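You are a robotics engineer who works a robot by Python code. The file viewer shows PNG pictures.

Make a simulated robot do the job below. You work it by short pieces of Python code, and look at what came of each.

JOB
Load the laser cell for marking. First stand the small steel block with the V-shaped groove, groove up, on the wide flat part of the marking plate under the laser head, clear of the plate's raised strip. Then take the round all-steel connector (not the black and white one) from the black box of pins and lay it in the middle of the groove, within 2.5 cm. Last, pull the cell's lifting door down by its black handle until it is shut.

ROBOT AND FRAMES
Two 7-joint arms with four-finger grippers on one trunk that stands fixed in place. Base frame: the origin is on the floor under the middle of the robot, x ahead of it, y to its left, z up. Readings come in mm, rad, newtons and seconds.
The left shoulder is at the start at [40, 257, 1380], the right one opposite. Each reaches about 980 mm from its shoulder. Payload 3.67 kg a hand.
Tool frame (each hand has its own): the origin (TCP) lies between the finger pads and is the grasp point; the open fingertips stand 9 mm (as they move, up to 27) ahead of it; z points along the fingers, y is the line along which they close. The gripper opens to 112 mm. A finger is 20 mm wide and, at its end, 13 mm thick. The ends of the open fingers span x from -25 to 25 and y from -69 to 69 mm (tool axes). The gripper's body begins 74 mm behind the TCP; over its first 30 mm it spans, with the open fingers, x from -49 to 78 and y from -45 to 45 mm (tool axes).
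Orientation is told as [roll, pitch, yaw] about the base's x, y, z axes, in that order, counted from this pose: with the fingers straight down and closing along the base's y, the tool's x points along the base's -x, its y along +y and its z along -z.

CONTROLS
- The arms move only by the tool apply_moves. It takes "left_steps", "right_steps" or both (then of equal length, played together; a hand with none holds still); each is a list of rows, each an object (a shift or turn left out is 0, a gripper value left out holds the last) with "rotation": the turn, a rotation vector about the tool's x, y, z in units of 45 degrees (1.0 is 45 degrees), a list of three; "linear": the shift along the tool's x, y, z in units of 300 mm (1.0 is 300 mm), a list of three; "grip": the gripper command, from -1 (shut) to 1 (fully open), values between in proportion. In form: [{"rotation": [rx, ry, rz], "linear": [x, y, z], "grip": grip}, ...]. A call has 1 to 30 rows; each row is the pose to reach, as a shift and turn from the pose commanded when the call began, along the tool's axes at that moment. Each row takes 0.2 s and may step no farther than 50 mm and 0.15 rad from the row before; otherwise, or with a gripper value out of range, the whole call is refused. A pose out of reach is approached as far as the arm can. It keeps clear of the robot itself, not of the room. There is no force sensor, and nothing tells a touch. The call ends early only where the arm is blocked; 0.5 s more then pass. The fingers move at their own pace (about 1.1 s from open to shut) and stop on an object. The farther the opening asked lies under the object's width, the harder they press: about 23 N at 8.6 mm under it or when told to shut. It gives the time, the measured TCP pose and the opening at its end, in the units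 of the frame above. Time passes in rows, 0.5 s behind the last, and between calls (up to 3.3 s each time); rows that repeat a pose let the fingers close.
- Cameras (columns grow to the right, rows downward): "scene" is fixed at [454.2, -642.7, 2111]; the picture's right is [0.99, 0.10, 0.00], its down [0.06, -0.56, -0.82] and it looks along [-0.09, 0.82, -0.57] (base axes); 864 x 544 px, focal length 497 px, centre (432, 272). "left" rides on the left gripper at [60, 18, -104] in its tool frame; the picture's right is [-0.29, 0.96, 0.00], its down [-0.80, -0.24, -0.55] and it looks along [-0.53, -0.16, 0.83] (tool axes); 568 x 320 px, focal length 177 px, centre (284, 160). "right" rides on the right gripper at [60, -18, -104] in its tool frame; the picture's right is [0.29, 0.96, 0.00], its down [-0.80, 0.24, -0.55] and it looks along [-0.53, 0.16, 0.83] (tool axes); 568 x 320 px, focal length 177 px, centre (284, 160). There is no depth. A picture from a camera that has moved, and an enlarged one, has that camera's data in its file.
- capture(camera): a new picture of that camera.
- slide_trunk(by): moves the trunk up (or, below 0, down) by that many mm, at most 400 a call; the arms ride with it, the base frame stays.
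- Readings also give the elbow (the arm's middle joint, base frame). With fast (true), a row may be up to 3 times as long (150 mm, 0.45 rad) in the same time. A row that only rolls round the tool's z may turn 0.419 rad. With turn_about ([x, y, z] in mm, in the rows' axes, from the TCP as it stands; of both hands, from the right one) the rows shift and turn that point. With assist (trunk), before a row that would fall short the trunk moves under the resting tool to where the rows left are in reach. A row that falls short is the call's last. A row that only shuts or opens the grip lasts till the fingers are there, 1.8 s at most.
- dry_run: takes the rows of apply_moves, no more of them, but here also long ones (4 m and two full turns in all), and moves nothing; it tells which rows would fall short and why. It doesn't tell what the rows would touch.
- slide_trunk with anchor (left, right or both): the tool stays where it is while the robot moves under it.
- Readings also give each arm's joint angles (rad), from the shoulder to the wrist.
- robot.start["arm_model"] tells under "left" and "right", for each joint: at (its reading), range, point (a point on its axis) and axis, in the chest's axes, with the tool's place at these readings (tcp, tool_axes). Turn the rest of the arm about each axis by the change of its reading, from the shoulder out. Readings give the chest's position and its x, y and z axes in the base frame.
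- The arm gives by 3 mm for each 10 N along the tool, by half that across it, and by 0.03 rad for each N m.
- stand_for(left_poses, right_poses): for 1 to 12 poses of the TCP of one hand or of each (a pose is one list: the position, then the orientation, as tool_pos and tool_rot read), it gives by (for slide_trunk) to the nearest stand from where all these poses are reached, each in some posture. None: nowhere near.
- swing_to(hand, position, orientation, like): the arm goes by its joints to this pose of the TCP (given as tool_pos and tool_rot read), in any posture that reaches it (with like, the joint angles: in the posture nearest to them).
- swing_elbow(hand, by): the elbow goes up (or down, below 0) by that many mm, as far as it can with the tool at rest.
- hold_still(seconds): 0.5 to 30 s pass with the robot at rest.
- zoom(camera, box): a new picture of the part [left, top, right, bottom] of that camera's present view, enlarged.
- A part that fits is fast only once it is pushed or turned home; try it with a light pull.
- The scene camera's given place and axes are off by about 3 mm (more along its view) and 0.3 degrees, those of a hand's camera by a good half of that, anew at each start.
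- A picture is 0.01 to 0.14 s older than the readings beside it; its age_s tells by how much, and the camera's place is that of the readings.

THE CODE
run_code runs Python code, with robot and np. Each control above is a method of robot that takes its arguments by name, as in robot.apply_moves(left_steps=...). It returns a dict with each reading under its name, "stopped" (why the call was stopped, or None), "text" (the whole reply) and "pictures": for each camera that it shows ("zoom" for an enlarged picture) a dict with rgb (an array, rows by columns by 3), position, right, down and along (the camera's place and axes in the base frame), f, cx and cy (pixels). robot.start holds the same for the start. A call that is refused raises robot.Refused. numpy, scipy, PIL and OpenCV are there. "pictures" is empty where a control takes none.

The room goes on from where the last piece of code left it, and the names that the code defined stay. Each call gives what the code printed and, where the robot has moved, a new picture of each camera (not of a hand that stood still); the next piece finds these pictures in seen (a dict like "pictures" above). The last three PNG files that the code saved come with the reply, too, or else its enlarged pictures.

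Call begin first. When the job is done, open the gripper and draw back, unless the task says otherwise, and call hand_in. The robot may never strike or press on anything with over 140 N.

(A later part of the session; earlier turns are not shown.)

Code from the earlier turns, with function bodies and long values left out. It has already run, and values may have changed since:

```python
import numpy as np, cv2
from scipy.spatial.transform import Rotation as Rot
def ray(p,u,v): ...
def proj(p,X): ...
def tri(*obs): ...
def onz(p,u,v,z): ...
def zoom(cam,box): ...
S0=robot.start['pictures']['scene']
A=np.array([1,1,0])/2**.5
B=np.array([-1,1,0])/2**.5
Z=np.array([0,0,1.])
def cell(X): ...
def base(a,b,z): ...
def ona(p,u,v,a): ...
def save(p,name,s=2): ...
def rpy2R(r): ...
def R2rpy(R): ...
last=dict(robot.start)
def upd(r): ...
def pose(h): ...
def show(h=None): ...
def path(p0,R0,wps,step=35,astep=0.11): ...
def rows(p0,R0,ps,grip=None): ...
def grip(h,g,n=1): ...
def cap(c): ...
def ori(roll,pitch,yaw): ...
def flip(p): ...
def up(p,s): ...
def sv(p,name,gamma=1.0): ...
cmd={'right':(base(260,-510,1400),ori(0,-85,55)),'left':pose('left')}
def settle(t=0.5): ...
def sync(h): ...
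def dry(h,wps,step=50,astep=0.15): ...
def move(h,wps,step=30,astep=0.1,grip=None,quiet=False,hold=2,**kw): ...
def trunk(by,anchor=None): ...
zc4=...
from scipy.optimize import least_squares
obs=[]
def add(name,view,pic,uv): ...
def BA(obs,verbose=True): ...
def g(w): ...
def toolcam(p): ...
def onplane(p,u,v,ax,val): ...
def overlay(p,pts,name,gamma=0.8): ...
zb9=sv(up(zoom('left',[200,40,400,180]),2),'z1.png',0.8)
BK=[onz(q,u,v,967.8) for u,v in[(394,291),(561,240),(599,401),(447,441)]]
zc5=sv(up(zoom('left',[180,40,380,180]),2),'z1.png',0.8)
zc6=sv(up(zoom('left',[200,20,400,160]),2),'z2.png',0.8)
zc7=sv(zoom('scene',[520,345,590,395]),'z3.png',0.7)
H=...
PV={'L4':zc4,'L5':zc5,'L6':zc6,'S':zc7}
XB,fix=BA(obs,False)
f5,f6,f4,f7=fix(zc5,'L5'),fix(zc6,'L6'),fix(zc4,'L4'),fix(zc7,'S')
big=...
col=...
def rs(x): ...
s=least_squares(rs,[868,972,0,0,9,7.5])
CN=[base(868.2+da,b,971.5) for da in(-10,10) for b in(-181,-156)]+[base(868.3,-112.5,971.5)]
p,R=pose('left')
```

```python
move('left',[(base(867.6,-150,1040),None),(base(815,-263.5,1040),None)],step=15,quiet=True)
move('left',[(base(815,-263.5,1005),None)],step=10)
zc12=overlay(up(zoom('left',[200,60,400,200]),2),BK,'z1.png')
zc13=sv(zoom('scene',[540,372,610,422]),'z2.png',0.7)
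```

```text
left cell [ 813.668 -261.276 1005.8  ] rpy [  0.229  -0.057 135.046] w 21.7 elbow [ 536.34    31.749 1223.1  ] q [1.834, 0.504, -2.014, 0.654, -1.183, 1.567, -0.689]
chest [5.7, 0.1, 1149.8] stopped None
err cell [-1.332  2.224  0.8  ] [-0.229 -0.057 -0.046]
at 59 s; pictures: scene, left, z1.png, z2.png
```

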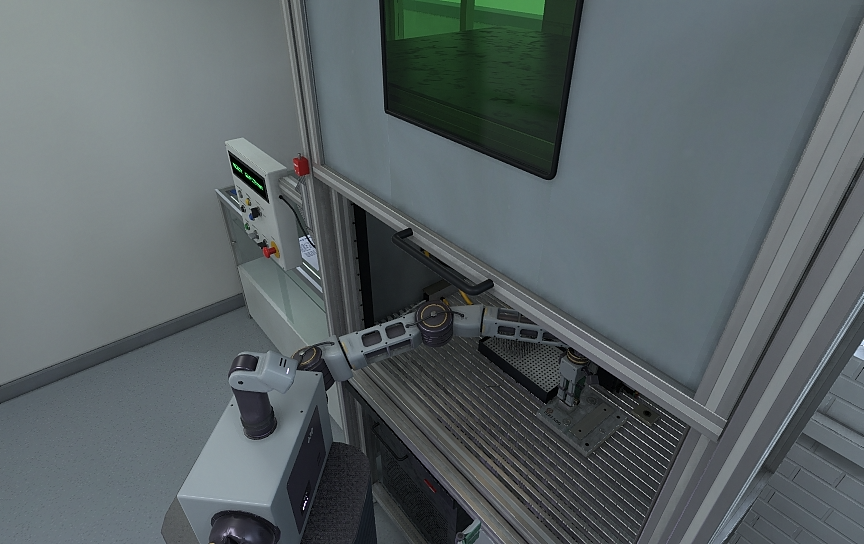

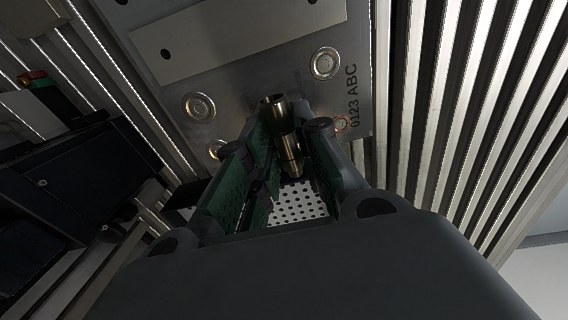

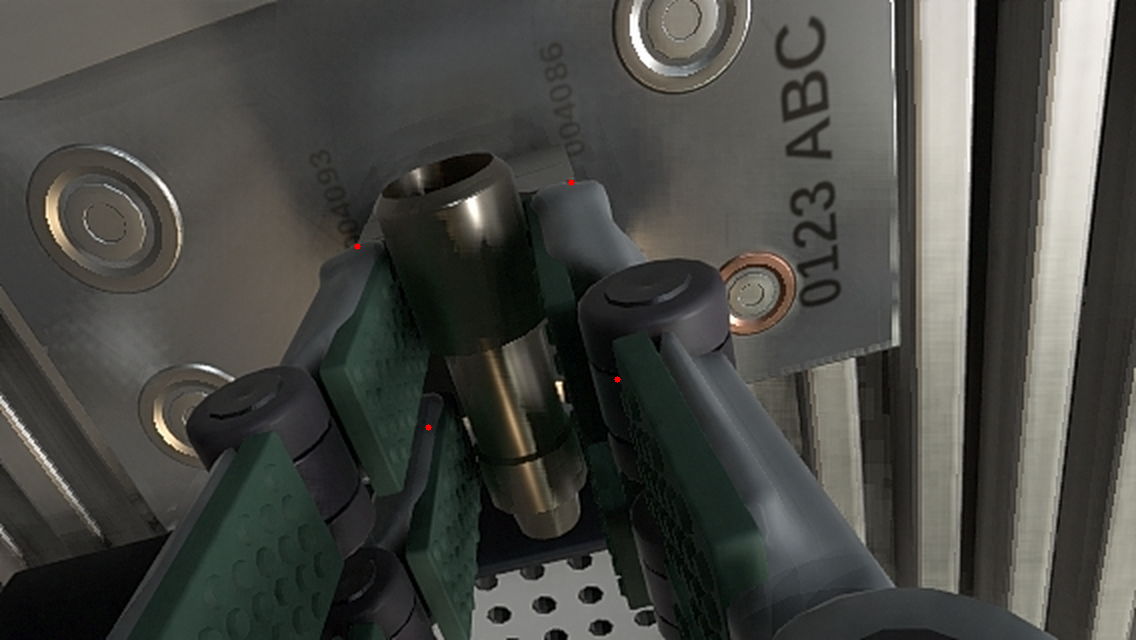

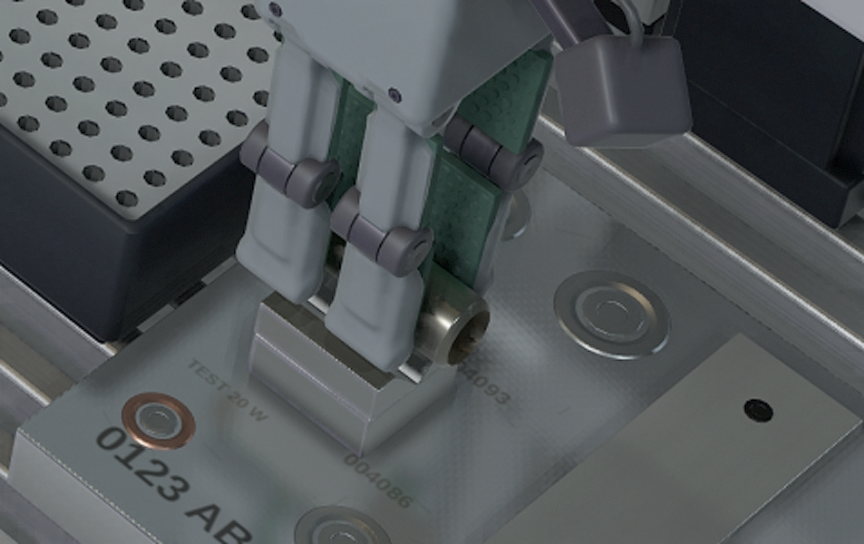

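```python
def locate(p,pts):
    q=fix(p,'x')
    def r(x):
        qq=dict(q);qq['position']=q['position']+x
        return np.concatenate([proj(qq,XB[k])-uv for k,uv in pts.items()])
    s=least_squares(r,np.zeros(3));return s.x,s.fun
d,f=locate(zc12,{'b2':(103,222),'b3':(681,18),'red':(752,293)});print(cell(d),f,'tcp',cell(pose('left')[0]+d))
d,f=locate(zb9,{'b2':(184,277),'b3':(647,114),'h1':(78,79)});print(cell(d),f,'block centre',cell(np.mean(BK,0)+d))
```

```text
[-0.213  0.516 -0.677] [ 0.416 -0.95   0.704 -0.804 -1.287  1.972] tcp [ 813.455 -260.76  1005.123]
[-0.29  -0.161 -1.072] [-0.139 -0.508  0.237 -0.973 -0.107  1.381] block centre [ 815.405 -261.625  966.728]
at 59 s; pictures: none, as the robot has not moved
```

```python
move('left',[(base(816.5,-264,1000),None),(base(816.5,-264,994.3),None)],step=3)
zc14=sv(zoom('scene',[540,372,610,422]),'z1.png',0.7)
for w in(19,22.5,26,30): grip('left',g(w),2)
zc15=sv(up(zoom('left',[200,60,400,200]),2),'z2.png',0.8)
zc16=sv(zoom('scene',[540,372,610,422]),'z3.png',0.7)
```

```text
left cell [ 814.941 -262.124  997.2  ] rpy [  0.172   0.    135.046] w 21.7 elbow [ 533.441   29.557 1212.5  ] q [1.819, 0.501, -2.012, 0.646, -1.185, 1.553, -0.691]
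chest [5.5, 0.1, 1149.8] stopped None
err cell [-1.559  1.876  2.9  ] [-0.172  0.    -0.046]
left width 21.7 None
left width 22.5 None
left width 25.8 None
left width 29.8 None
at 63 s; pictures: scene, left, z1.png, z2.png, z3.png
```

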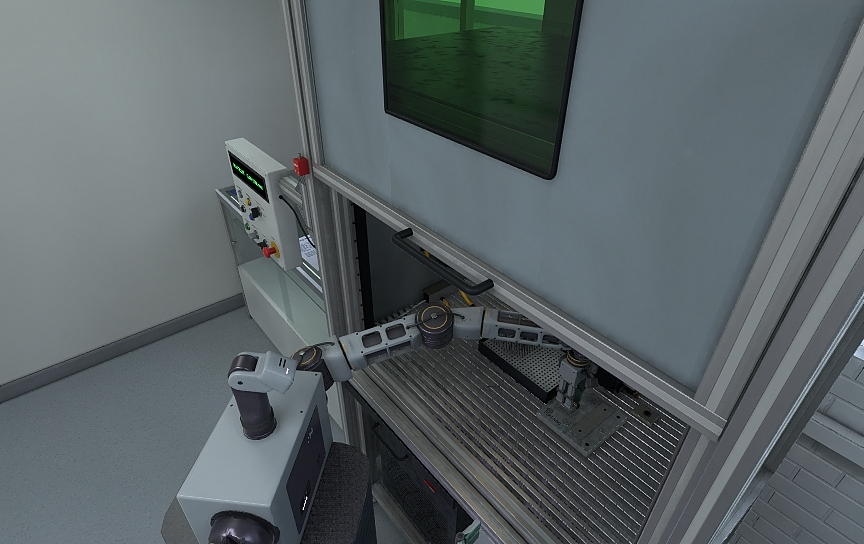

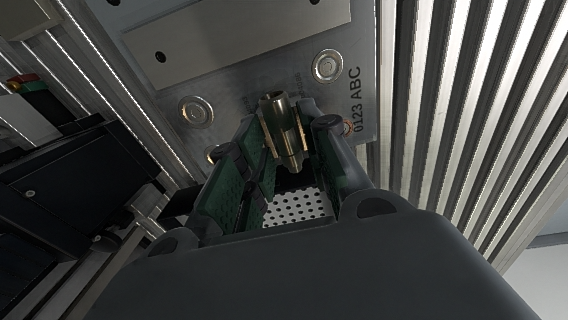

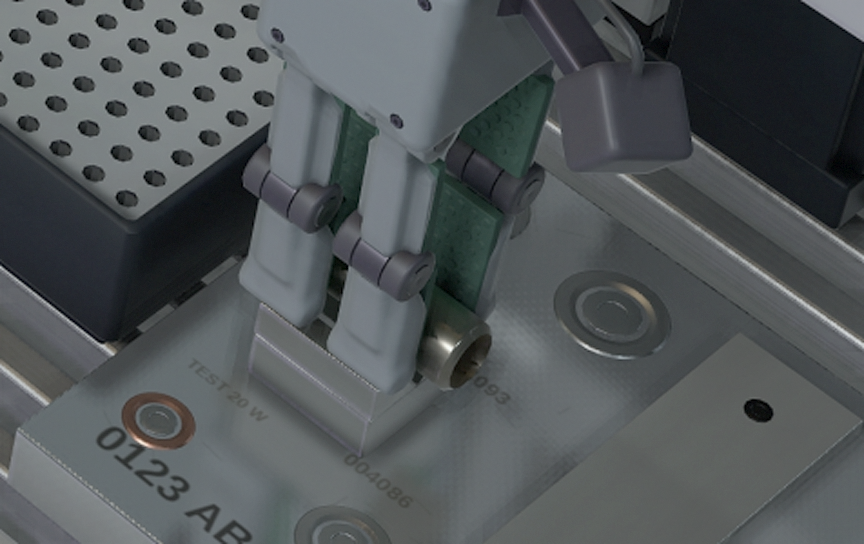

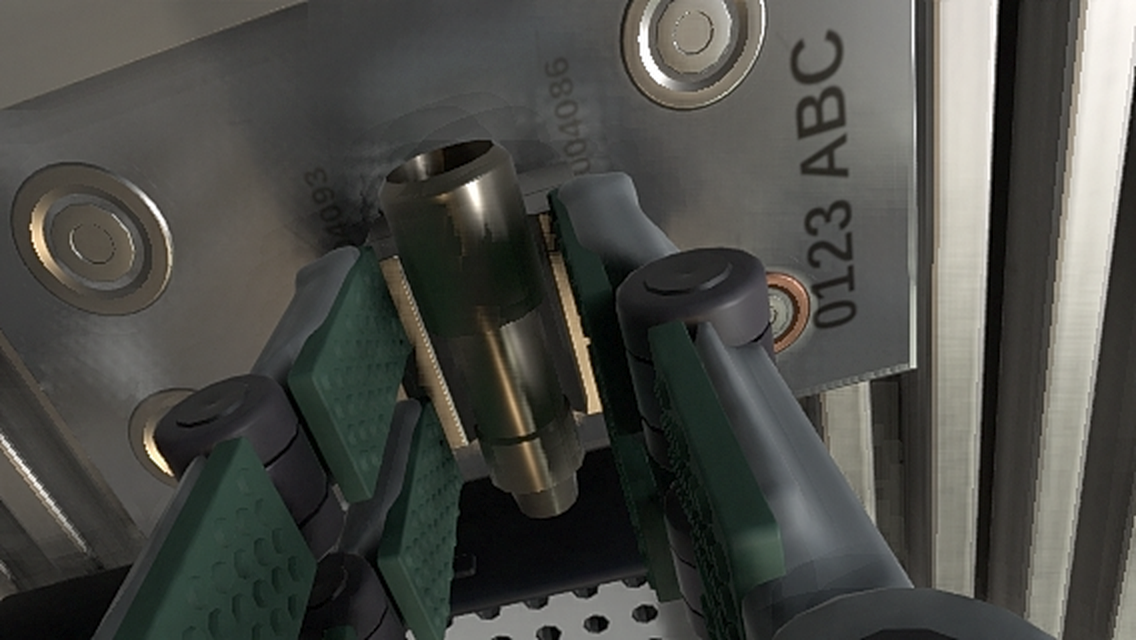

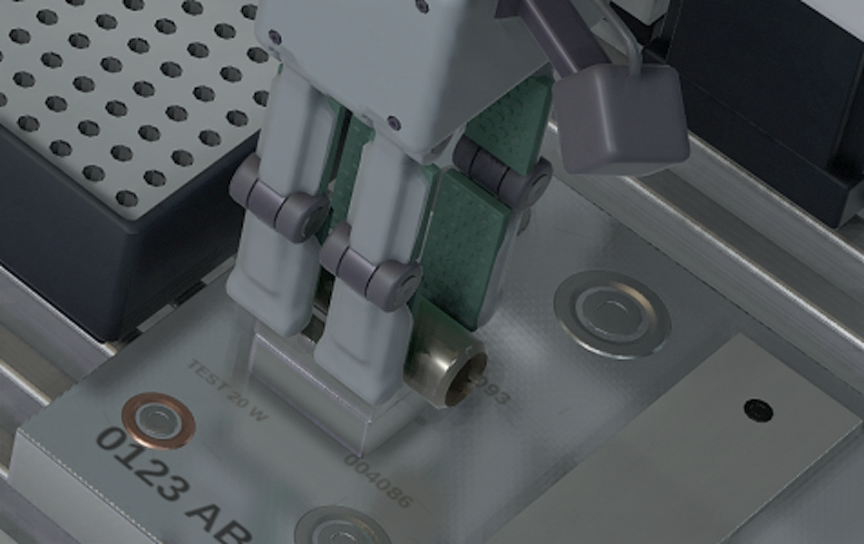

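```python
grip('left',g(40),1)
move('left',[(base(816.5,-264,1010),None)],step=6,quiet=True,hold=0)
move('left',[(base(816.5,-264,1070),None)],step=15)
grip('left',g(80),1)
move('left',[(base(790,-235,1075),None)],step=15)
zc17=sv(up(zoom('left',[190,20,350,130]),2),'z1.png',0.8)
zc18=sv(zoom('scene',[540,372,610,422]),'z2.png',0.7)
```

```text
left width 39.5 None
left cell [ 814.516 -261.842 1073.9  ] rpy [  0.229  -0.057 134.932] w 39.5 elbow [ 519.158   10.748 1240.1  ] q [1.883, 0.428, -1.988, 0.497, -1.189, 1.686, -0.754]
chest [5.1, -0.4, 1150.1] stopped None
err cell [-1.984  2.158  3.9  ] [-0.229 -0.057  0.068]
left width 79.6 None
left cell [ 787.929 -234.972 1076.6  ] rpy [  0.172  -0.057 134.932] w 79.6 elbow [ 536.199   81.671 1263.4  ] q [2.005, 0.613, -2.058, 0.869, -1.159, 1.63, -0.604]
chest [5.0, -0.6, 1149.8] stopped None
err cell [-2.071  0.028  1.6  ] [-0.172 -0.057  0.068]
at 69 s; pictures: scene, left, z1.png, z2.png
```

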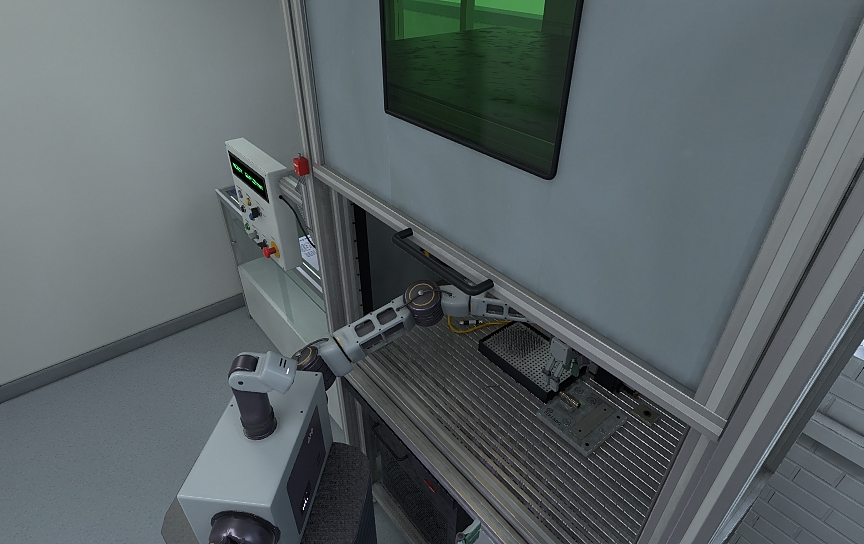

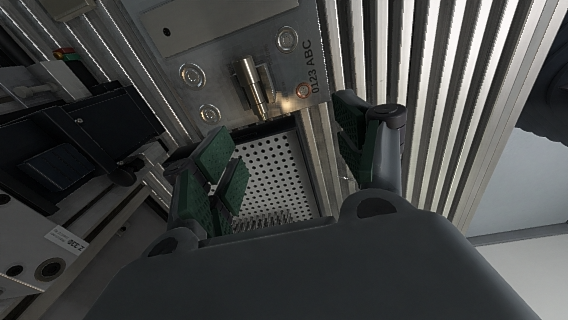

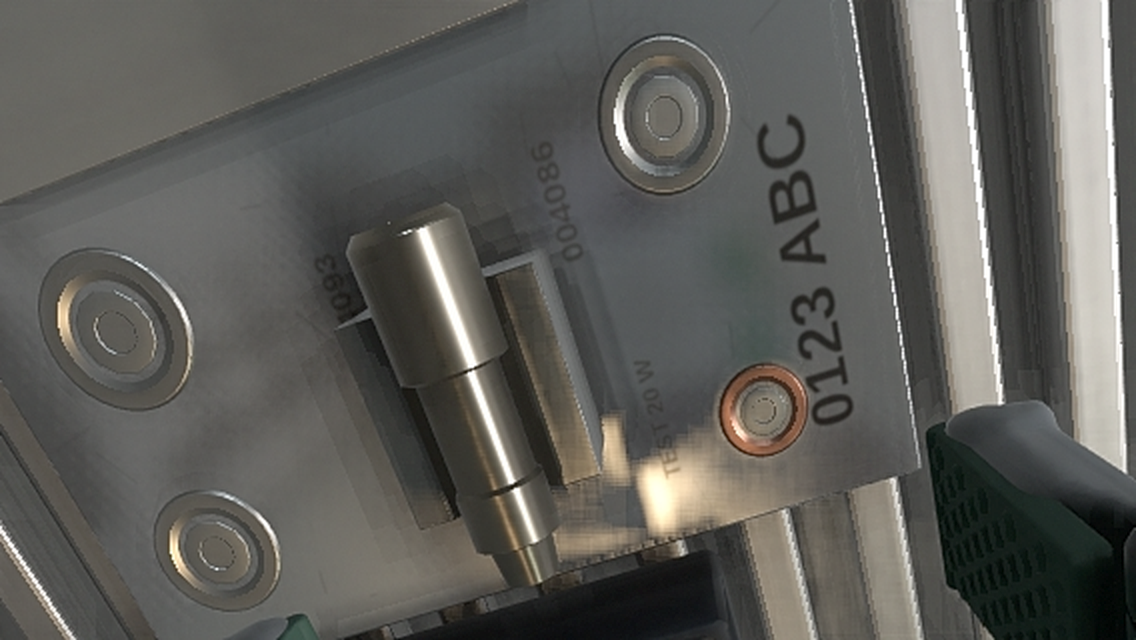

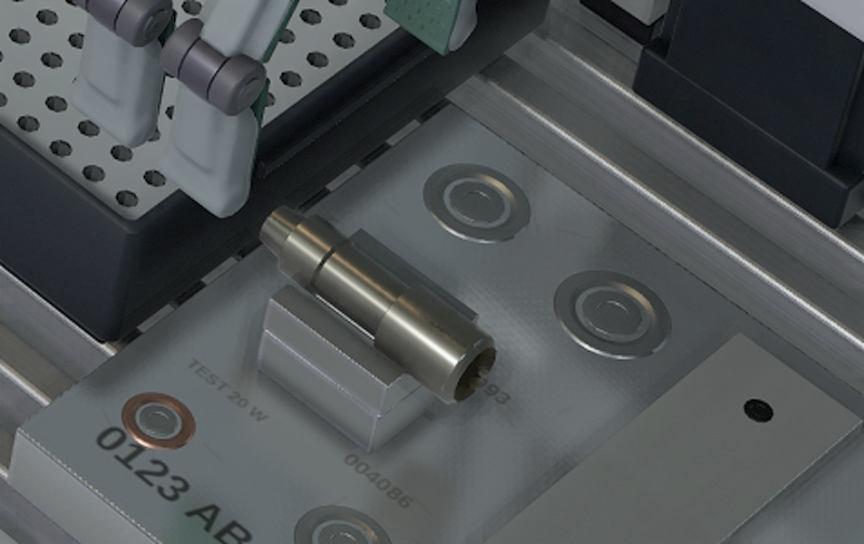

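```python
q=fix(zc17,'x')
bk=[onz(q,u,v,967.5) for u,v in[(335,329),(534,261),(600,473),(420,530)]];print('block',[cell(x) for x in bk],cell(np.mean(bk,0)))
c1,c2=onz(q,400,226,970.5),onz(q,530,575,970.5);print('conn',cell(c1),cell(c2),cell((c1+c2)/2))
AM=robot.start['arm_model']
def fk(h,q,chest=None):
    m=AM[h];R=np.eye(3);t=np.zeros(3);pts=[]
    for i in range(7):
        P_=np.array(m['point'][i]);ax=np.array(m['axis'][i]);ax=ax/np.linalg.norm(ax)
        pts.append(R@P_+t)
        Ri=Rot.from_rotvec(ax*(q[i]-m['at'][i])).as_matrix()
        t=R@(P_-Ri@P_)+t;R=R@Ri
    tcp=R@np.array(m['tcp'])+t;Rt=R@np.array(m['tool_axes']).T
    ch=np.array(last['chest position'] if chest is None else chest,float);CA=np.array(last['chest axes']).T
    return [ch+CA@p for p in pts],ch+CA@tcp,CA@Rt
for h in('left','right'):
    pts,tcp,Rt=fk(h,last[h+'_joint angles']);print(h,cell(tcp),cell(pose(h)[0]),np.degrees(R2rpy(Rt)),cell(pts[3]))
for q in([0,0,0,0,0,0,0],[0,0,0,2.51,0,0,0],[0,0,0,1.57,0,0,0],[0,0,-1.57,1.57,0,0,0]):
    pts,tcp,Rt=fk('left',q);print(q,pts[3],pts[5],tcp,np.degrees(R2rpy(Rt)),np.linalg.norm(pts[5]-pts[1]))
zpn=sv(zoom('scene',[190,120,400,330]),'z1.png',0.8)
Rr=sv(up(flip(cap('right')),3),'r.png',0.7)
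```

```text
block [array([ 839.106, -283.492,  967.5  ]), array([ 798.885, -283.365,  967.5  ]), array([ 799.255, -243.388,  967.5  ]), array([ 839.356, -243.073,  967.5  ])] [ 819.15  -263.329  967.5  ]
conn [ 819.517 -295.616  970.5  ] [ 819.898 -228.079  970.5  ] [ 819.707 -261.848  970.5  ]
left [ 784.945 -231.183 1080.419] [ 787.929 -234.972 1076.6  ] [ -0.02    0.091 134.965] [ 534.708   80.133 1264.843]
right [ 254.8   -500.836 1175.891] [ 259.791 -504.733 1174.1  ] [  1.277 -84.979  53.912] [-360.058 -495.224 1173.732]
[0, 0, 0, 0, 0, 0, 0] [ 71.472 256.18  799.365] [ 38.992 256.326 399.835] [ 38.844 256.522 178.326] [0.027 0.03  0.006] 750.9813135218582
[0, 0, 0, 2.51, 0, 0, 0] [ 71.472 256.18  799.365] [ 333.582  256.026 1102.644] [ 464.486  256.048 1281.333] [ 179.97   -36.218 -179.98 ] 298.1930708901195
[0, 0, 0, 1.57, 0, 0, 0] [ 71.472 256.18  799.365] [470.977 256.189 766.567] [692.485 256.298 766.242] [ 17.485 -89.92  -17.481] 577.9165392161078
[0, 0, -1.57, 1.57, 0, 0, 0] [ 39.178 223.761 799.37 ] [  39.475 -175.744  766.636] [  39.761 -397.249  766.347] [-23.358 -89.927 -66.591] 577.9241282079137
at 69 s; pictures: z1.png, r.png
```

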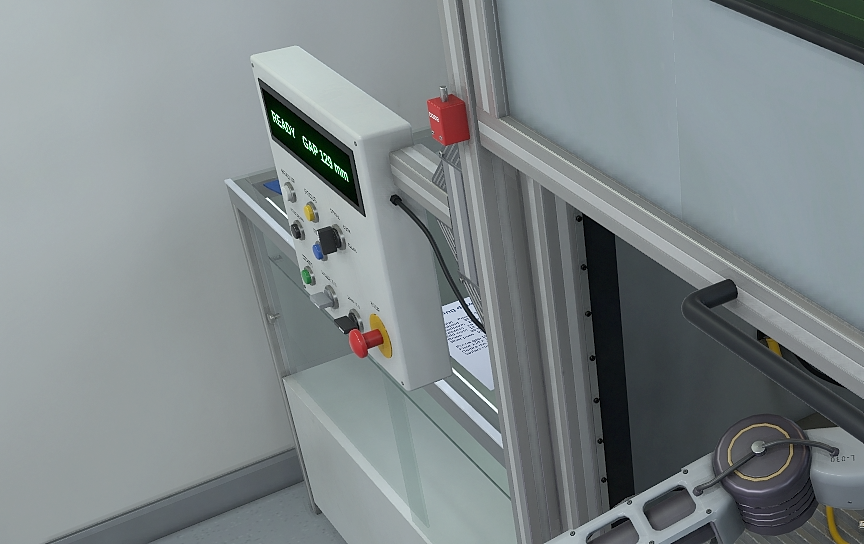

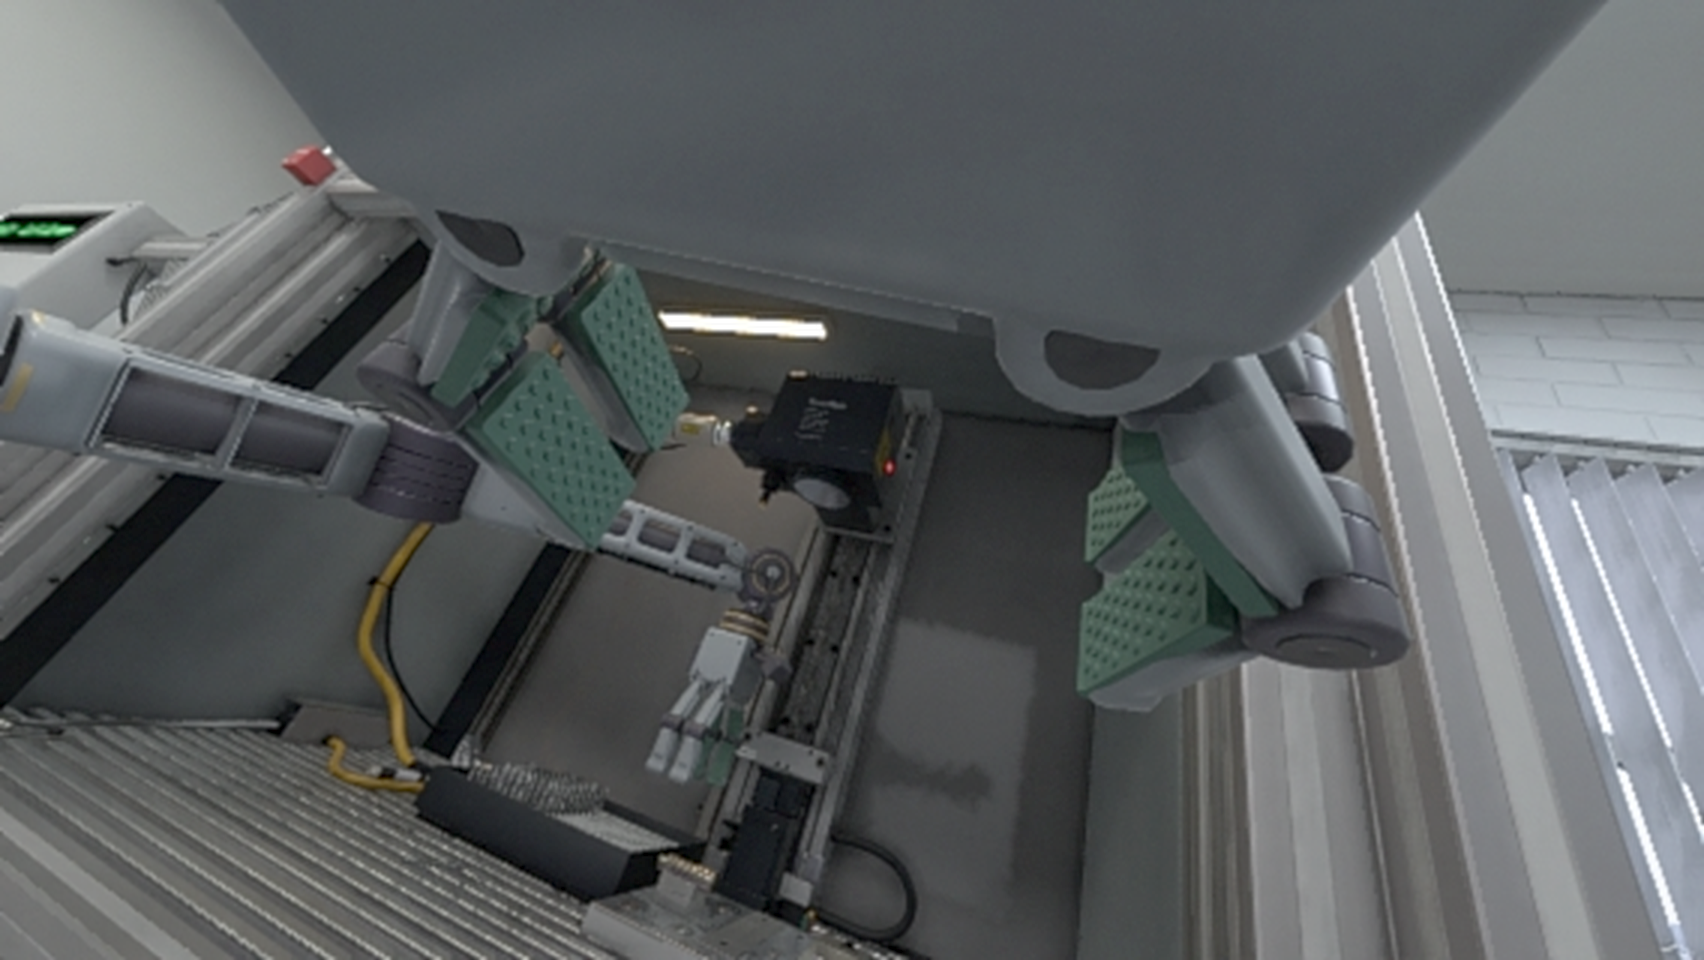

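```python
fp=fix(zpn,'S')
X,e=tri((fp,353,152),(Rr,115,210));print('display corner',cell(X),e)
X,e=tri((fp,366,138),(Rr,142,203));print('panel corner',cell(X),e)
X,e=tri((fp,397,200),(Rr,112,262));print('cable',cell(X),e)
a0=cell(tri((fp,366,138),(Rr,142,203))[0])[0]
print([cell(ona(fp,u,v,a0)) for u,v in[(250,55),(408,392)]],cell(ona(fp,358,343,a0-45)))
Sn=cap('scene')
for nm,a,b in[('top back right',(137,414),(177,497)),('top front right',(245,424),(277,511)),('top front left',(309,297),(322,373))]:
    # same chest point seen at two trunk heights 229 mm apart
    q=dict(Sn);q['position']=Sn['position']+np.array([0,0,229.]);X,e=tri((S0,*a),(q,*b));print(nm,X,e)
print([onz(Sn,u,v,900) for u,v in[(368,452),(335,440),(372,520)]])
```

```text
display corner [ 373.493  664.741 1478.036] [2.4, 2.4]
panel corner [ 380.69   641.762 1500.385] [5.6, 5.6]
cable [ 406.161  640.63  1413.596] [3.3, 3.3]
[array([ 380.69 ,  997.292, 1504.277]), array([ 380.69 ,  652.162, 1134.373])] [ 335.69   673.261 1219.695]
top back right [ -67.642 -171.38  1478.517] [1.4, 1.4]
top front right [ 143.498 -210.027 1532.701] [2.6, 2.6]
top front left [ 103.894  172.42  1465.777] [0.4, 0.4]
[array([184.374, 202.899, 900.   ]), array([ 81.16 , 232.467, 900.   ]), array([235.444,  10.776, 900.   ])]
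at 69 s; pictures: none, as the robot has not moved
```

```python
w=[(base(700,-230,1110),None),(base(570,-200,1110),None)]
if dry('left',w):
    move('left',w,step=25,grip=g(30))
    trunk(200)
```

```text
every row is in reach
left cell [ 571.625 -197.99  1113.8  ] rpy [  0.115  -0.115 134.874] w 30.4 elbow [ 525.451  202.02  1300.2  ] q [2.297, 0.904, -2.032, 1.749, -1.129, 1.632, -0.031]
chest [5.0, -0.7, 1149.3] stopped None
err cell [1.625 2.01  3.8  ] [-0.114 -0.115  0.126]
None
left cell [ 570.423 -197.212 1313.7  ] rpy [  0.229   0.    134.874] w 30.4 elbow [ 525.663  201.95  1500.4  ] q [2.309, 0.902, -2.04, 1.747, -1.122, 1.63, -0.035]
right cell [ 260.215 -505.581 1373.4  ] rpy [  3.38  -84.912  51.509] w 112.0 elbow [-361.756 -497.52  1372.1  ] q [-0.871, 1.662, 0.983, 2.248, 2.683, -0.25, -1.0]
chest [4.7, -1.2, 1347.3] stopped None
at 75 s; pictures: scene, right, left
```

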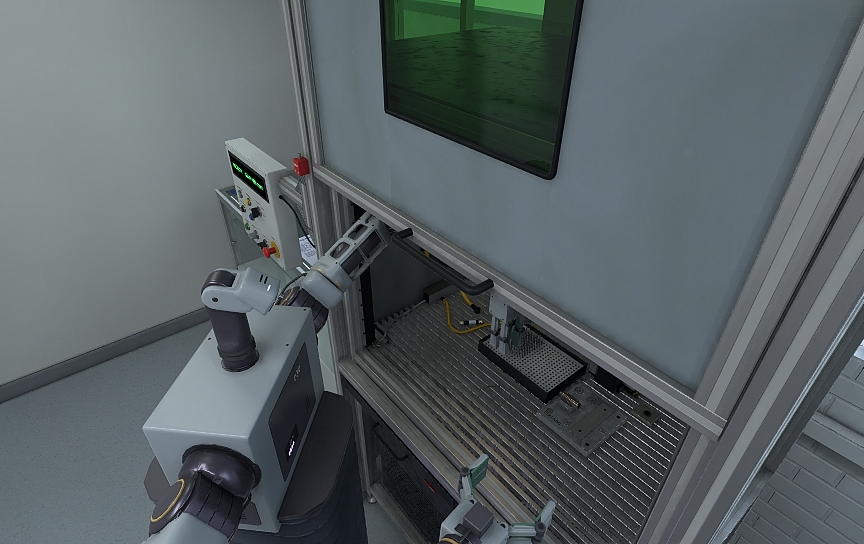

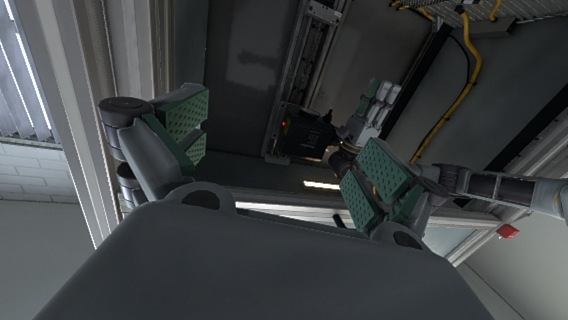

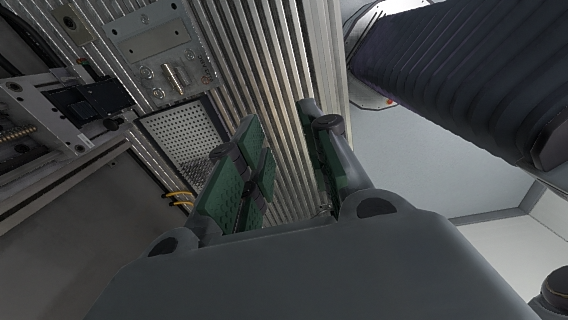

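```python
Lq=seen['left']
print('walls',[(onz(Lq,u,v,0).round(),cell(onz(Lq,u,v,0)).round()) for u,v in[(519,205),(450,221),(565,250)]])
print([cell(onz(S0,u,v,0)).round() for u,v in[(0,402),(200,325)]])
def boxd(P,lo,hi):
    d=np.maximum(np.maximum(np.array(lo)-P,P-np.array(hi)),0);o=np.linalg.norm(d,axis=1)
    ins=np.minimum(P-np.array(lo),np.array(hi)-P).min(1);return np.where(o>0,o,-ins)
M=np.array([A,B,Z])
def spheres(h,q,chest=None):
    pts,tcp,Rt=fk(h,q,chest);S=[];r=[]
    for t in np.linspace(.35,1,5):S.append(pts[1]+(pts[3]-pts[1])*t);r.append(58)
    for t in np.linspace(.15,1,7):S.append(pts[3]+(pts[5]-pts[3])*t);r.append(55)
    sy=1 if h=='left' else -1
    for o,rr in[((0,0,-160),50),((0,0,-105),62),((60,18*sy,-110),35),((0,0,-45),48),((0,0,0),42)]:S.append(tcp+Rt@np.array(o));r.append(rr)
    return np.array(S),np.array(r)
def clear(h,q,chest=None,door=1570,detail=False):
    ch=np.array(last['chest position'] if chest is None else chest)
    S,r=spheres(h,q,chest);Cc=S@M.T
    env={'table':((376,-760,0),(1200,440,930)),'stuff':((720,-760,0),(1200,440,1010)),'leftpost':((376,335,0),(1200,1500,2600)),'rightpost':((376,-800,0),(1200,-640,2600)),
     'door':((395,-700,door),(470,400,2600)),'handle':((335,-300,door),(410,-30,door+40)),'panel':((325,630,1100),(480,1010,1520)),'laser':((720,-380,1400),(1200,-50,1700)),'col':((960,-400,900),(1200,-100,1700)),'roof':((400,-700,1790),(1200,400,2600)),'floor':((-3000,-3000,-100),(3000,3000,60))}
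    d={k:(boxd(Cc,*b)-r).min() for k,b in env.items()}
    Sb=S-ch
    d['chest']=(boxd(Sb,(-80,-175,-230),(115,175,100))-r).min()+25
    d['head']=(boxd(Sb,(-80,-70,100),(130,70,400))-r).min()+25
    d['column']=(boxd(Sb,(-200,-215,-1500),(225,215,-230))-r).min()+25
    return d if detail else min(d.values())
q0=np.array(last['left_joint angles']);print(clear('left',q0,detail=True))
for qg in([-0.5,0.35,0,1.0,0,0,0],[-0.7,0.4,0,1.4,0,0.7,0],[-0.7,0.4,0,1.4,0,-0.7,0]):
    pts,tcp,Rt=fk('left',qg);print(qg,pts[3],pts[5],tcp,clear('left',qg,detail=True))
```

```text
walls [(array([-2596.,   306.,     0.]), array([-1619.,  2052.,     0.])), (array([-2156.,   872.,     0.]), array([-908., 2141.,    0.])), (array([-4280.,   498.,     0.]), array([-2674.,  3378.,     0.]))]
[array([-807., 2127.,    0.]), array([ 251., 2095.,    0.])]
{'table': np.float64(344.62962952646103), 'stuff': np.float64(301.21647149846655), 'leftpost': np.float64(74.45295214103493), 'rightpost': np.float64(350.56246587739673), 'door': np.float64(30.210068265745548), 'handle': np.float64(90.72087103016375), 'panel': np.float64(371.62756717208043), 'laser': np.float64(92.44470334349046), 'col': np.float64(332.44470334349046), 'roof': np.float64(196.8639272040623), 'floor': np.float64(1214.629629526461), 'chest': np.float64(138.8160109681112), 'head': np.float64(247.61071018893205), 'column': np.float64(280.1069917127484)}
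[-0.5, 0.35, 0, 1.0, 0, 0, 0] [ -90.75   376.098 1043.172] [ 79.683 459.603 690.103] [189.422 500.847 502.162] {'table': np.float64(-154.09407205468955), 'stuff': np.float64(189.90592794531045), 'leftpost': np.float64(-2.604691560197409), 'rightpost': np.float64(813.7481281043946), 'door': np.float64(320.97761076709446), 'handle': np.float64(371.60477745005863), 'panel': np.float64(271.1627791673557), 'laser': np.float64(541.6616464990086), 'col': np.float64(635.2102580474716), 'roof': np.float64(523.7703196513323), 'floor': np.float64(400.16245683004183), 'chest': np.float64(90.84385432795926), 'head': np.float64(274.7363280259632), 'column': np.float64(92.59661902871717)}
[-0.7, 0.4, 0, 1.4, 0, 0.7, 0] [-144.661  392.43  1079.968] [ 93.246 431.403 759.718] [305.882 387.981 715.381] {'table': np.float64(-156.63524112213798), 'stuff': np.float64(187.36475887786202), 'leftpost': np.float64(27.45225830850245), 'rightpost': np.float64(656.0529366525991), 'door': np.float64(314.7374679009346), 'handle': np.float64(375.0981373504322), 'panel': np.float64(234.32017596513117), 'laser': np.float64(554.2442625009053), 'col': np.float64(486.5530375231549), 'roof': np.float64(514.880735531665), 'floor': np.float64(591.7772384108818), 'chest': np.float64(96.56032913445631), 'head': np.float64(270.6726516755286), 'column': np.float64(110.0786726818769)}
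[-0.7, 0.4, 0, 1.4, 0, -0.7, 0] [-144.661  392.43  1079.968] [ 93.246 431.403 759.718] [101.94  497.586 548.508] {'table': np.float64(-89.9287558178006), 'stuff': np.float64(254.0712441821994), 'leftpost': np.float64(-19.822386044110033), 'rightpost': np.float64(824.1279598683545), 'door': np.float64(314.7374679009346), 'handle': np.float64(375.0981373504322), 'panel': np.float64(234.32017596513117), 'laser': np.float64(554.2442625009053), 'col': np.float64(638.987250079172), 'roof': np.float64(514.880735531665), 'floor': np.float64(446.5081688534178), 'chest': np.float64(96.56032913445631), 'head': np.float64(270.6726516755286), 'column': np.float64(110.0786726818769)}
at 75 s; pictures: none, as the robot has not moved
```

```python
import time
rng=np.array(AM['left']['range'])
# fast vectorised FK
def fkv(h,Q,ch):
    m=AM[h];n=len(Q);R=np.tile(np.eye(3),(n,1,1));t=np.zeros((n,3));pts=[]
    for i in range(7):
        P_=np.array(m['point'][i]);ax=np.array(m['axis'][i]);ax=ax/np.linalg.norm(ax)
        pts.append(R@P_+t);Ri=Rot.from_rotvec(np.outer(Q[:,i]-m['at'][i],ax)).as_matrix()
        t=np.einsum('nij,nj->ni',R,P_-Ri@P_)+t;R=R@Ri
    tcp=R@np.array(m['tcp'])+t;Rt=R@np.array(m['tool_axes']).T;CA=np.array(last['chest axes']).T
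    return [p@CA.T+ch for p in pts],tcp@CA.T+ch,CA@Rt
ENV={'table':((376,-760,0),(1200,440,930)),'stuff':((720,-760,0),(1200,440,1010)),'leftpost':((376,335,0),(1200,1500,2600)),'rightpost':((376,-800,0),(1200,-640,2600)),
     'door':((395,-700,1570),(470,400,2600)),'handle':((335,-300,1570),(410,-30,1610)),'panel':((325,630,1100),(480,1010,1520)),'laser':((720,-380,1400),(1200,-50,1700)),'col':((960,-400,900),(1200,-100,1700)),'roof':((400,-700,1790),(1200,400,2600)),'floor':((-3000,-3000,-100),(3000,3000,60)),
     'rhand':((-300,-620,1280),(320,-420,1480))}
def sph(h,Q,ch):
    pts,tcp,Rt=fkv(h,Q,ch);S=[];r=[];sy=1 if h=='left' else -1
    for t in np.linspace(.35,1,5):S.append(pts[1]+(pts[3]-pts[1])*t);r.append(58)
    for t in np.linspace(.15,1,7):S.append(pts[3]+(pts[5]-pts[3])*t);r.append(55)
    for o,rr in[((0,0,-160),50),((0,0,-105),62),((60,18*sy,-110),35),((0,0,-45),48),((0,0,0),42)]:S.append(tcp+Rt@np.array(o));r.append(rr)
    return np.stack(S,1),np.array(r)
def clearv(h,Q,ch,env=ENV):
    S,r=sph(h,Q,ch);n=len(Q);Sf=S.reshape(-1,3);Cc=Sf@M.T;o={}
    for k,b in env.items():o[k]=(boxd(Cc,*b).reshape(n,-1)-r).min(1)
    for k,b in {'chest':((-80,-175,-230),(115,175,100)),'head':((-80,-70,100),(130,70,400)),'column':((-200,-215,-1500),(225,215,-230))}.items():
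        o[k]=(boxd(Sf-ch,*b).reshape(n,-1)-r).min(1)+20
    return o
ch=np.array(last['chest position'])
def cost_traj(x,q0,qg,N,want=False):
    W=np.vstack([q0,x.reshape(N,7),qg]);T=np.linspace(0,1,4,endpoint=False)
    Q=(W[:-1,None]+(W[1:]-W[:-1])[:,None]*T[None,:,None]).reshape(-1,7)
    o=clearv('left',Q,ch)
    if want:return W,Q,o
    pen=np.concatenate([np.maximum(0,90-v) for v in o.values()])/15
    return np.r_[(np.diff(W,axis=0)*np.array([1.5,1.5,1,1,.5,.7,.3])).ravel()*2,pen]
qg=np.array([-1.05,0.35,0.0,1.15,-1.0,0.0,0.0])
print({k:round(float(v[0])) for k,v in clearv('left',qg[None],ch).items()},fk('left',qg)[1])
best=[];t0=time.time()
for mid in ([1.1,0.2,-1.0,1.6,-1.1,0.8,0],[0.5,0.3,-0.6,2.2,-1.0,0.5,0],[0.0,0.3,-0.3,2.0,-1.0,0.8,0]):
    N=9;mid=np.array(mid);x0=np.vstack([np.linspace(q0,mid,6)[1:],np.linspace(mid,qg,6)[1:-1]]).ravel()
    s=least_squares(cost_traj,x0,args=(q0,qg,N),bounds=(np.tile(rng[:,0]+.12,N).clip(max=x0-1e-3),np.tile(rng[:,1]-.12,N)),max_nfev=25)
    W,Q,o=cost_traj(s.x,q0,qg,N,True);print(s.cost,{k:round(float(v[4:].min())) for k,v in o.items()},time.time()-t0);best.append((s.cost,W))
Wb=min(best,key=lambda b:b[0])[1]
for q in Wb:
    pts,tcp,Rt=fk('left',q);print(q,cell(pts[3]).round(),cell(pts[5]).round(),cell(tcp).round())
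```

```text
{'table': 128, 'stuff': 462, 'leftpost': 113, 'rightpost': 855, 'door': 308, 'handle': 376, 'panel': 231, 'laser': 579, 'col': 805, 'roof': 500, 'floor': 441, 'rhand': 612, 'chest': 86, 'head': 245, 'column': 121} [-186.027  473.508  543.467]
149.15183680218092 {'table': -16, 'stuff': 178, 'leftpost': 49, 'rightpost': 91, 'door': 68, 'handle': 109, 'panel': 145, 'laser': 76, 'col': 316, 'roof': 203, 'floor': 411, 'rhand': 98, 'chest': 79, 'head': 241, 'column': -19} 1.723870038986206
81.94473377698459 {'table': 9, 'stuff': 123, 'leftpost': 71, 'rightpost': 307, 'door': 82, 'handle': 86, 'panel': 219, 'laser': 96, 'col': 308, 'roof': 294, 'floor': 446, 'rhand': 90, 'chest': 86, 'head': 231, 'column': 26} 4.3964293003082275
109.39895151227425 {'table': 5, 'stuff': 203, 'leftpost': 55, 'rightpost': 330, 'door': 88, 'handle': 88, 'panel': 111, 'laser': 126, 'col': 357, 'roof': 308, 'floor': 404, 'rhand': 105, 'chest': 75, 'head': 244, 'column': -7} 6.513772010803223
[ 2.309  0.902 -2.04   1.747 -1.122  1.63  -0.035] [ 523.  203. 1500.] [ 565. -194. 1538.] [ 566. -195. 1317.]
[ 1.575  0.965 -1.73   1.811 -0.907  1.502 -0.079] [ 560.  184. 1345.] [ 567. -212. 1283.] [ 426. -192. 1114.]
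[ 1.351  0.875 -1.376  1.915 -0.71   1.362 -0.128] [ 558.  156. 1300.] [ 495. -239. 1324.] [ 307. -250. 1208.]
[ 1.12   0.79  -1.081  2.012 -0.599  1.189 -0.155] [ 546.  140. 1246.] [ 450. -236. 1345.] [ 237. -269. 1295.]
[ 0.889  0.712 -0.808  2.048 -0.576  1.041 -0.18 ] [ 523.  139. 1189.] [ 453. -221. 1351.] [ 242. -286. 1361.]
[ 0.662  0.66  -0.528  2.014 -0.589  1.036 -0.225] [ 492.  156. 1139.] [ 507. -193. 1335.] [ 313. -287. 1387.]
[ 0.424  0.613 -0.24   1.887 -0.86   1.227 -0.351] [ 452.  186. 1095.] [ 597. -143. 1272.] [ 427. -281. 1298.]
[ 0.425  0.337  0.389  2.391 -1.337  1.752 -0.941] [ 414.  129. 1062.] [ 516.   49. 1441.] [ 401. -133. 1388.]
[-1.032  0.357 -0.02   2.2    0.263 -0.814 -0.451] [ 107.  428. 1151.] [292. 130. 957.] [317.  61. 748.]
[-0.992  0.436 -0.327  0.799 -0.366 -0.958 -0.315] [ 127.  431. 1146.] [ 77. 553. 768.] [ 88. 758. 684.]
[-1.05  0.35  0.    1.15 -1.    0.    0.  ] [ 102.  429. 1156.] [162. 463. 761.] [203. 466. 543.]
at 75 s; pictures: none, as the robot has not moved
```

```python
def minc(Q,ch):
    o=clearv('left',np.atleast_2d(Q),ch);return np.min([v for v in o.values()],0)
wt=np.array([1.5,1.5,1,1,.5,.7,.2])
def seg(a,b,res=0.04):
    n=max(2,int(np.abs((b-a)*wt).max()/res)+1);return np.linspace(a,b,n)
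def rrt(qs,goals,ch,mg,tmax=25,seed=0):
    rs=np.random.RandomState(seed);T=[[qs],list(goals)];Pn=[[-1],[-1]*len(goals)];t0=time.time();k=0
    lo,hi=rng[:,0]+.1,rng[:,1]-.1
    def ext(i,q,maxd):
        Aq=np.array(T[i]);j=np.argmin((((Aq-q)*wt)**2).sum(1));a=Aq[j];d=np.linalg.norm((q-a)*wt)
        b=q if d<maxd else a+(q-a)*maxd/d
        Q=seg(a,b);c=minc(Q,ch)>=mg;c[0]=True
        n=len(Q) if c.all() else np.argmin(c)
        if n<2:return None,False
        T[i].append(Q[n-1]);Pn[i].append(j);return len(T[i])-1,(n==len(Q) and d<maxd)
    while time.time()-t0<tmax:
        k+=1;i=k%2;q=rs.uniform(lo,hi)
        if rs.rand()<.5:q=np.clip(T[i][rs.randint(len(T[i]))]+rs.randn(7)*.4,lo,hi)
        j,_=ext(i,q,.7)
        if j is None:continue
        j2,ok=ext(1-i,T[i][j],10)
        if ok:
            def tr(i,j):
                o=[]
                while j>=0:o.append(T[i][j]);j=Pn[i][j]
                return o
            a,b=(j,j2) if i==0 else(j2,j)
            return tr(0,a)[::-1]+tr(1,b)[1:]
    return None
def shortcut(Wp,ch,mg,it=250,seed=0):
    rs=np.random.RandomState(seed);Wp=list(Wp)
    for _ in range(it):
        if len(Wp)<3:break
        i,j=sorted(rs.choice(len(Wp)-1,2,replace=False));a=Wp[i]+(Wp[i+1]-Wp[i])*rs.rand();b=Wp[j]+(Wp[j+1]-Wp[j])*rs.rand()
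        if (minc(seg(a,b),ch)>=mg).all():Wp=Wp[:i+1]+[a,b]+Wp[j+1:]
    out=[Wp[0]];i=0
    while i<len(Wp)-1:
        j=len(Wp)-1
        while j>i+1 and not(minc(seg(Wp[i],Wp[j]),ch)>=mg-3).all():j-=1
        out.append(Wp[j]);i=j
    return np.array(out)
qs=np.array([2.0,0.9,-1.95,1.75,-1.05,1.55,0.]);print(minc(seg(q0,qs),ch))
Gs={'down':[np.array([-1.05,0.35,0.0,1.15,a,b,0.0]) for a in(-1.5,0,1.5) for b in(-1,0,1)],'up':[np.array([2.85,0.0,0.0,1.4,a,b,0.0]) for a in(-1.5,0,1.5) for b in(-1,0,1)]}
sol={}
for nm,G in Gs.items():
    G=[x for x in G if minc(x,ch)[0]>60];print(nm,len(G))
    if not G:continue
    Wp=rrt(qs,G,ch,50,tmax=20)
    if Wp is None:print('none');continue
    Wp=shortcut(Wp,ch,50);sol[nm]=Wp
    for q in Wp:
        pts,tcp,Rt=fk('left',q);print(q,cell(pts[3]).round(),cell(pts[5]).round(),cell(tcp).round())
```

```text
[30.21  35.96  41.75  47.577 53.441 59.34  64.662 69.617 74.644 79.736 84.886 86.717]
down 6
none
up 0
at 75 s; pictures: none, as the robot has not moved
```

```python
W0=np.array([q0,[1.6,0.75,-1.4,1.75,-0.7,1.0,0],[0.7,0.45,-0.7,1.9,0,0.2,0],[-0.2,0.3,-0.2,2.2,0,0.0,0],[-1.0,0.3,0,2.35,0,1.0,0],[-1.05,0.35,0,1.9,0,1.6,0],[-1.05,0.35,0,1.2,0,1.3,0]])
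def dens(W,n=10):
    T=np.linspace(0,1,n,endpoint=False);return np.vstack([(W[:-1,None]+(W[1:]-W[:-1])[:,None]*T[None,:,None]).reshape(-1,7),W[-1:]])
def cost2(x):
    W=np.vstack([W0[0],x.reshape(-1,7),W0[-1]]);o=clearv('left',dens(W),ch)
    pen=np.concatenate([np.maximum(0,(100 if k not in('column','chest') else 70)-v) for k,v in o.items()])/25
    return np.r_[(x-W0[1:-1].ravel())*1.5,(np.diff(W,axis=0)*wt).ravel(),pen]
N=len(W0)-2
s=least_squares(cost2,W0[1:-1].ravel(),bounds=(np.tile(rng[:,0]+.08,N),np.tile(rng[:,1]-.1,N)),max_nfev=60)
WL=np.vstack([W0[0],s.x.reshape(-1,7),W0[-1]])
for a,b in zip(WL[:-1],WL[1:]):
    o=clearv('left',np.linspace(a,b,25),ch);pts,tcp,Rt=fk('left',b)
    print(b,cell(pts[3]).round(),cell(pts[5]).round(),cell(tcp).round(),{k:int(v.min()) for k,v in o.items() if v.min()<110})
S,r=sph('left',WL[-1:],ch);print('max a',((S[0]@A)+r).max(),'min z',(S[0][:,2]-r).min())
```

```text
[ 1.089  0.902 -1.193  1.738 -0.128  1.356 -0.134] [ 545.  180. 1247.] [ 581. -220. 1253.] [ 368. -268. 1289.] {'leftpost': 74, 'door': 30, 'handle': 90, 'laser': 92}
[ 0.904  0.844 -0.893  1.649  0.116  0.735  0.062] [ 531.  178. 1208.] [ 625. -208. 1261.] [ 523. -377. 1363.] {'leftpost': 97, 'laser': 96, 'rhand': 92}
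[-0.221  0.189  0.291  2.382  0.017  0.355  0.008] [ 230.  238. 1007.] [ 494.   21. 1216.] [ 574.  -77. 1398.] {'table': 43, 'leftpost': 82, 'door': 98, 'laser': 96, 'chest': 69, 'column': 54}
[-1.072  0.439  0.016  2.413  0.346  1.885  0.374] [ 128.  445. 1168.] [ 302.  110. 1034.] [ 320.  132. 1254.] {'table': 68, 'leftpost': 96, 'laser': 103, 'chest': 69, 'column': 43}
[-1.072  0.657 -0.651  0.848  0.214  1.896  0.164] [ 178.  465. 1187.] [ 77. 626. 834.] [107. 407. 824.] {'table': 47, 'chest': 90, 'column': 43}
[-1.05  0.35  0.    1.2   0.    1.3   0.  ] [ 102.  429. 1156.] [171. 446. 761.] [277. 254. 729.] {'table': 56, 'leftpost': 79, 'chest': 85, 'column': 99}
max a 319.21078837218323 min z 654.9319693669489
at 75 s; pictures: none, as the robot has not moved
```

```python
W0=dens(WL,2);W0[-1]=[-1.05,0.35,0,1.15,0,0.8,0];W0[-2]=[-1.06,0.45,-0.2,1.1,0.1,1.6,0]
ch=np.array(last['chest position'])+[0,0,35];N=len(W0)-2
def cost2(x):
    W=np.vstack([W0[0],x.reshape(-1,7),W0[-1]]);o=clearv('left',dens(W,6),ch)
    pen=np.concatenate([np.maximum(0,(110 if k not in('column','chest') else 70)-v) for k,v in o.items()])/25
    return np.r_[(x-W0[1:-1].ravel())*.7,(np.diff(W,axis=0)*wt).ravel()*2,pen]
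s=least_squares(cost2,np.clip(W0[1:-1],rng[:,0]+.081,rng[:,1]-.101).ravel(),bounds=(np.tile(rng[:,0]+.08,N),np.tile(rng[:,1]-.1,N)),max_nfev=60)
WL2=np.vstack([W0[0],s.x.reshape(-1,7),W0[-1]])
for a,b in zip(WL2[:-1],WL2[1:]):
    o=clearv('left',np.linspace(a,b,25),ch);pts,tcp,Rt=fk('left',b,ch)
    print(b,cell(pts[3]).round(),cell(pts[5]).round(),cell(tcp).round(),{k:int(v.min()) for k,v in o.items() if v.min()<100})
def jgo(h,qt,maxstep=0.25,tol=0.15):
    qa=np.array(last[h+'_joint angles']);n=int(np.ceil(np.abs((qt-qa)*np.array([1,1,1,1,.7,.7,.5])).max()/maxstep))
    for i in range(1,n+1):
        q=qa+(qt-qa)*i/n;pts,tcp,Rt=fk(h,q)
        try: r=upd(robot.swing_to(hand=h,position=list(map(float,tcp)),orientation=list(map(float,R2rpy(Rt))),like=list(map(float,q))))
        except robot.Refused as e: print('refused',e);cmd[h]=pose(h);return False
        dq=np.array(last[h+'_joint angles'])-q
        print(h,'t',last['time'],'dq',dq.round(2),'tcp',cell(pose(h)[0]).round(),'elbow',cell(last[h+'_elbow']).round(),'chest z',last['chest position'][2],r['stopped'])
        cmd[h]=pose(h)
        if r['stopped'] or np.abs(dq).max()>tol: return False
    return True
ok=jgo('left',q0+(WL2[1]-q0)*0.4)
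```

```text
[ 1.187  0.881 -1.626  1.855 -0.699  1.455 -0.079] [ 548.  168. 1289.] [ 486. -212. 1175.] [ 285. -167. 1094.] {'leftpost': 74, 'door': 1, 'handle': 83, 'laser': 92, 'column': 68}
[ 1.039  0.854 -1.236  1.704 -0.258  1.452 -0.106] [ 540.  168. 1264.] [ 565. -232. 1240.] [ 346. -256. 1259.] {'column': 68}
[ 0.868  0.801 -0.905  1.652 -0.017  1.301 -0.045] [ 525.  168. 1229.] [ 605. -223. 1272.] [ 419. -292. 1371.] {}
[ 0.668  0.665 -0.661  1.697  0.009  1.032  0.004] [ 491.  155. 1173.] [ 582. -226. 1260.] [ 448. -328. 1404.] {}
[ 0.458  0.491 -0.418  1.786 -0.079  0.896  0.021] [ 435.  144. 1113.] [ 556. -213. 1248.] [ 464. -319. 1420.] {'chest': 97}
[-0.134  0.237 -0.015  2.151  0.08   1.019  0.037] [ 257.  221. 1040.] [ 485.  -79. 1177.] [ 476. -122. 1395.] {'table': 74, 'leftpost': 95, 'chest': 72, 'column': 59}
[-0.645  0.266  0.15   2.403  0.212  1.405  0.159] [ 151.  347. 1094.] [ 411.   45. 1141.] [ 391.   37. 1361.] {'chest': 72, 'column': 59}
[-1.072  0.425  0.062  2.413  0.299  1.903  0.416] [ 125.  444. 1202.] [ 315.  116. 1072.] [ 313.  135. 1293.] {'table': 99, 'chest': 77, 'column': 55}
[-1.072  0.742 -0.519  1.591  0.408  1.906  0.193] [ 210.  471. 1230.] [141. 356. 852.] [232. 197. 977.] {'table': 61, 'chest': 92, 'column': 42}
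[-1.068  0.607 -0.444  1.254  0.314  1.62   0.201] [ 168.  461. 1215.] [117. 452. 817.] [201. 248. 839.] {'column': 67}
[-1.066  0.45  -0.374  0.992  0.105  1.2    0.046] [ 120.  442. 1202.] [ 55. 511. 812.] [106. 324. 705.] {'chest': 93, 'column': 68}
[-1.05  0.35  0.    1.15  0.    0.8   0.  ] [ 102.  429. 1191.] [162. 463. 796.] [262. 324. 656.] {'table': 71, 'leftpost': 72, 'chest': 85, 'column': 68}
left t 76.8 dq [ 0.04  0.   -0.04  0.03  0.01 -0.02  0.  ] tcp [ 516. -205. 1239.] elbow [ 543.  184. 1467.] chest z 1349.5 None
left t 78.6 dq [-0.05  0.02  0.06  0.02 -0.03  0.02  0.02] tcp [ 464. -206. 1174.] elbow [ 557.  171. 1401.] chest z 1352.0 None
at 79 s; pictures: scene, left
```

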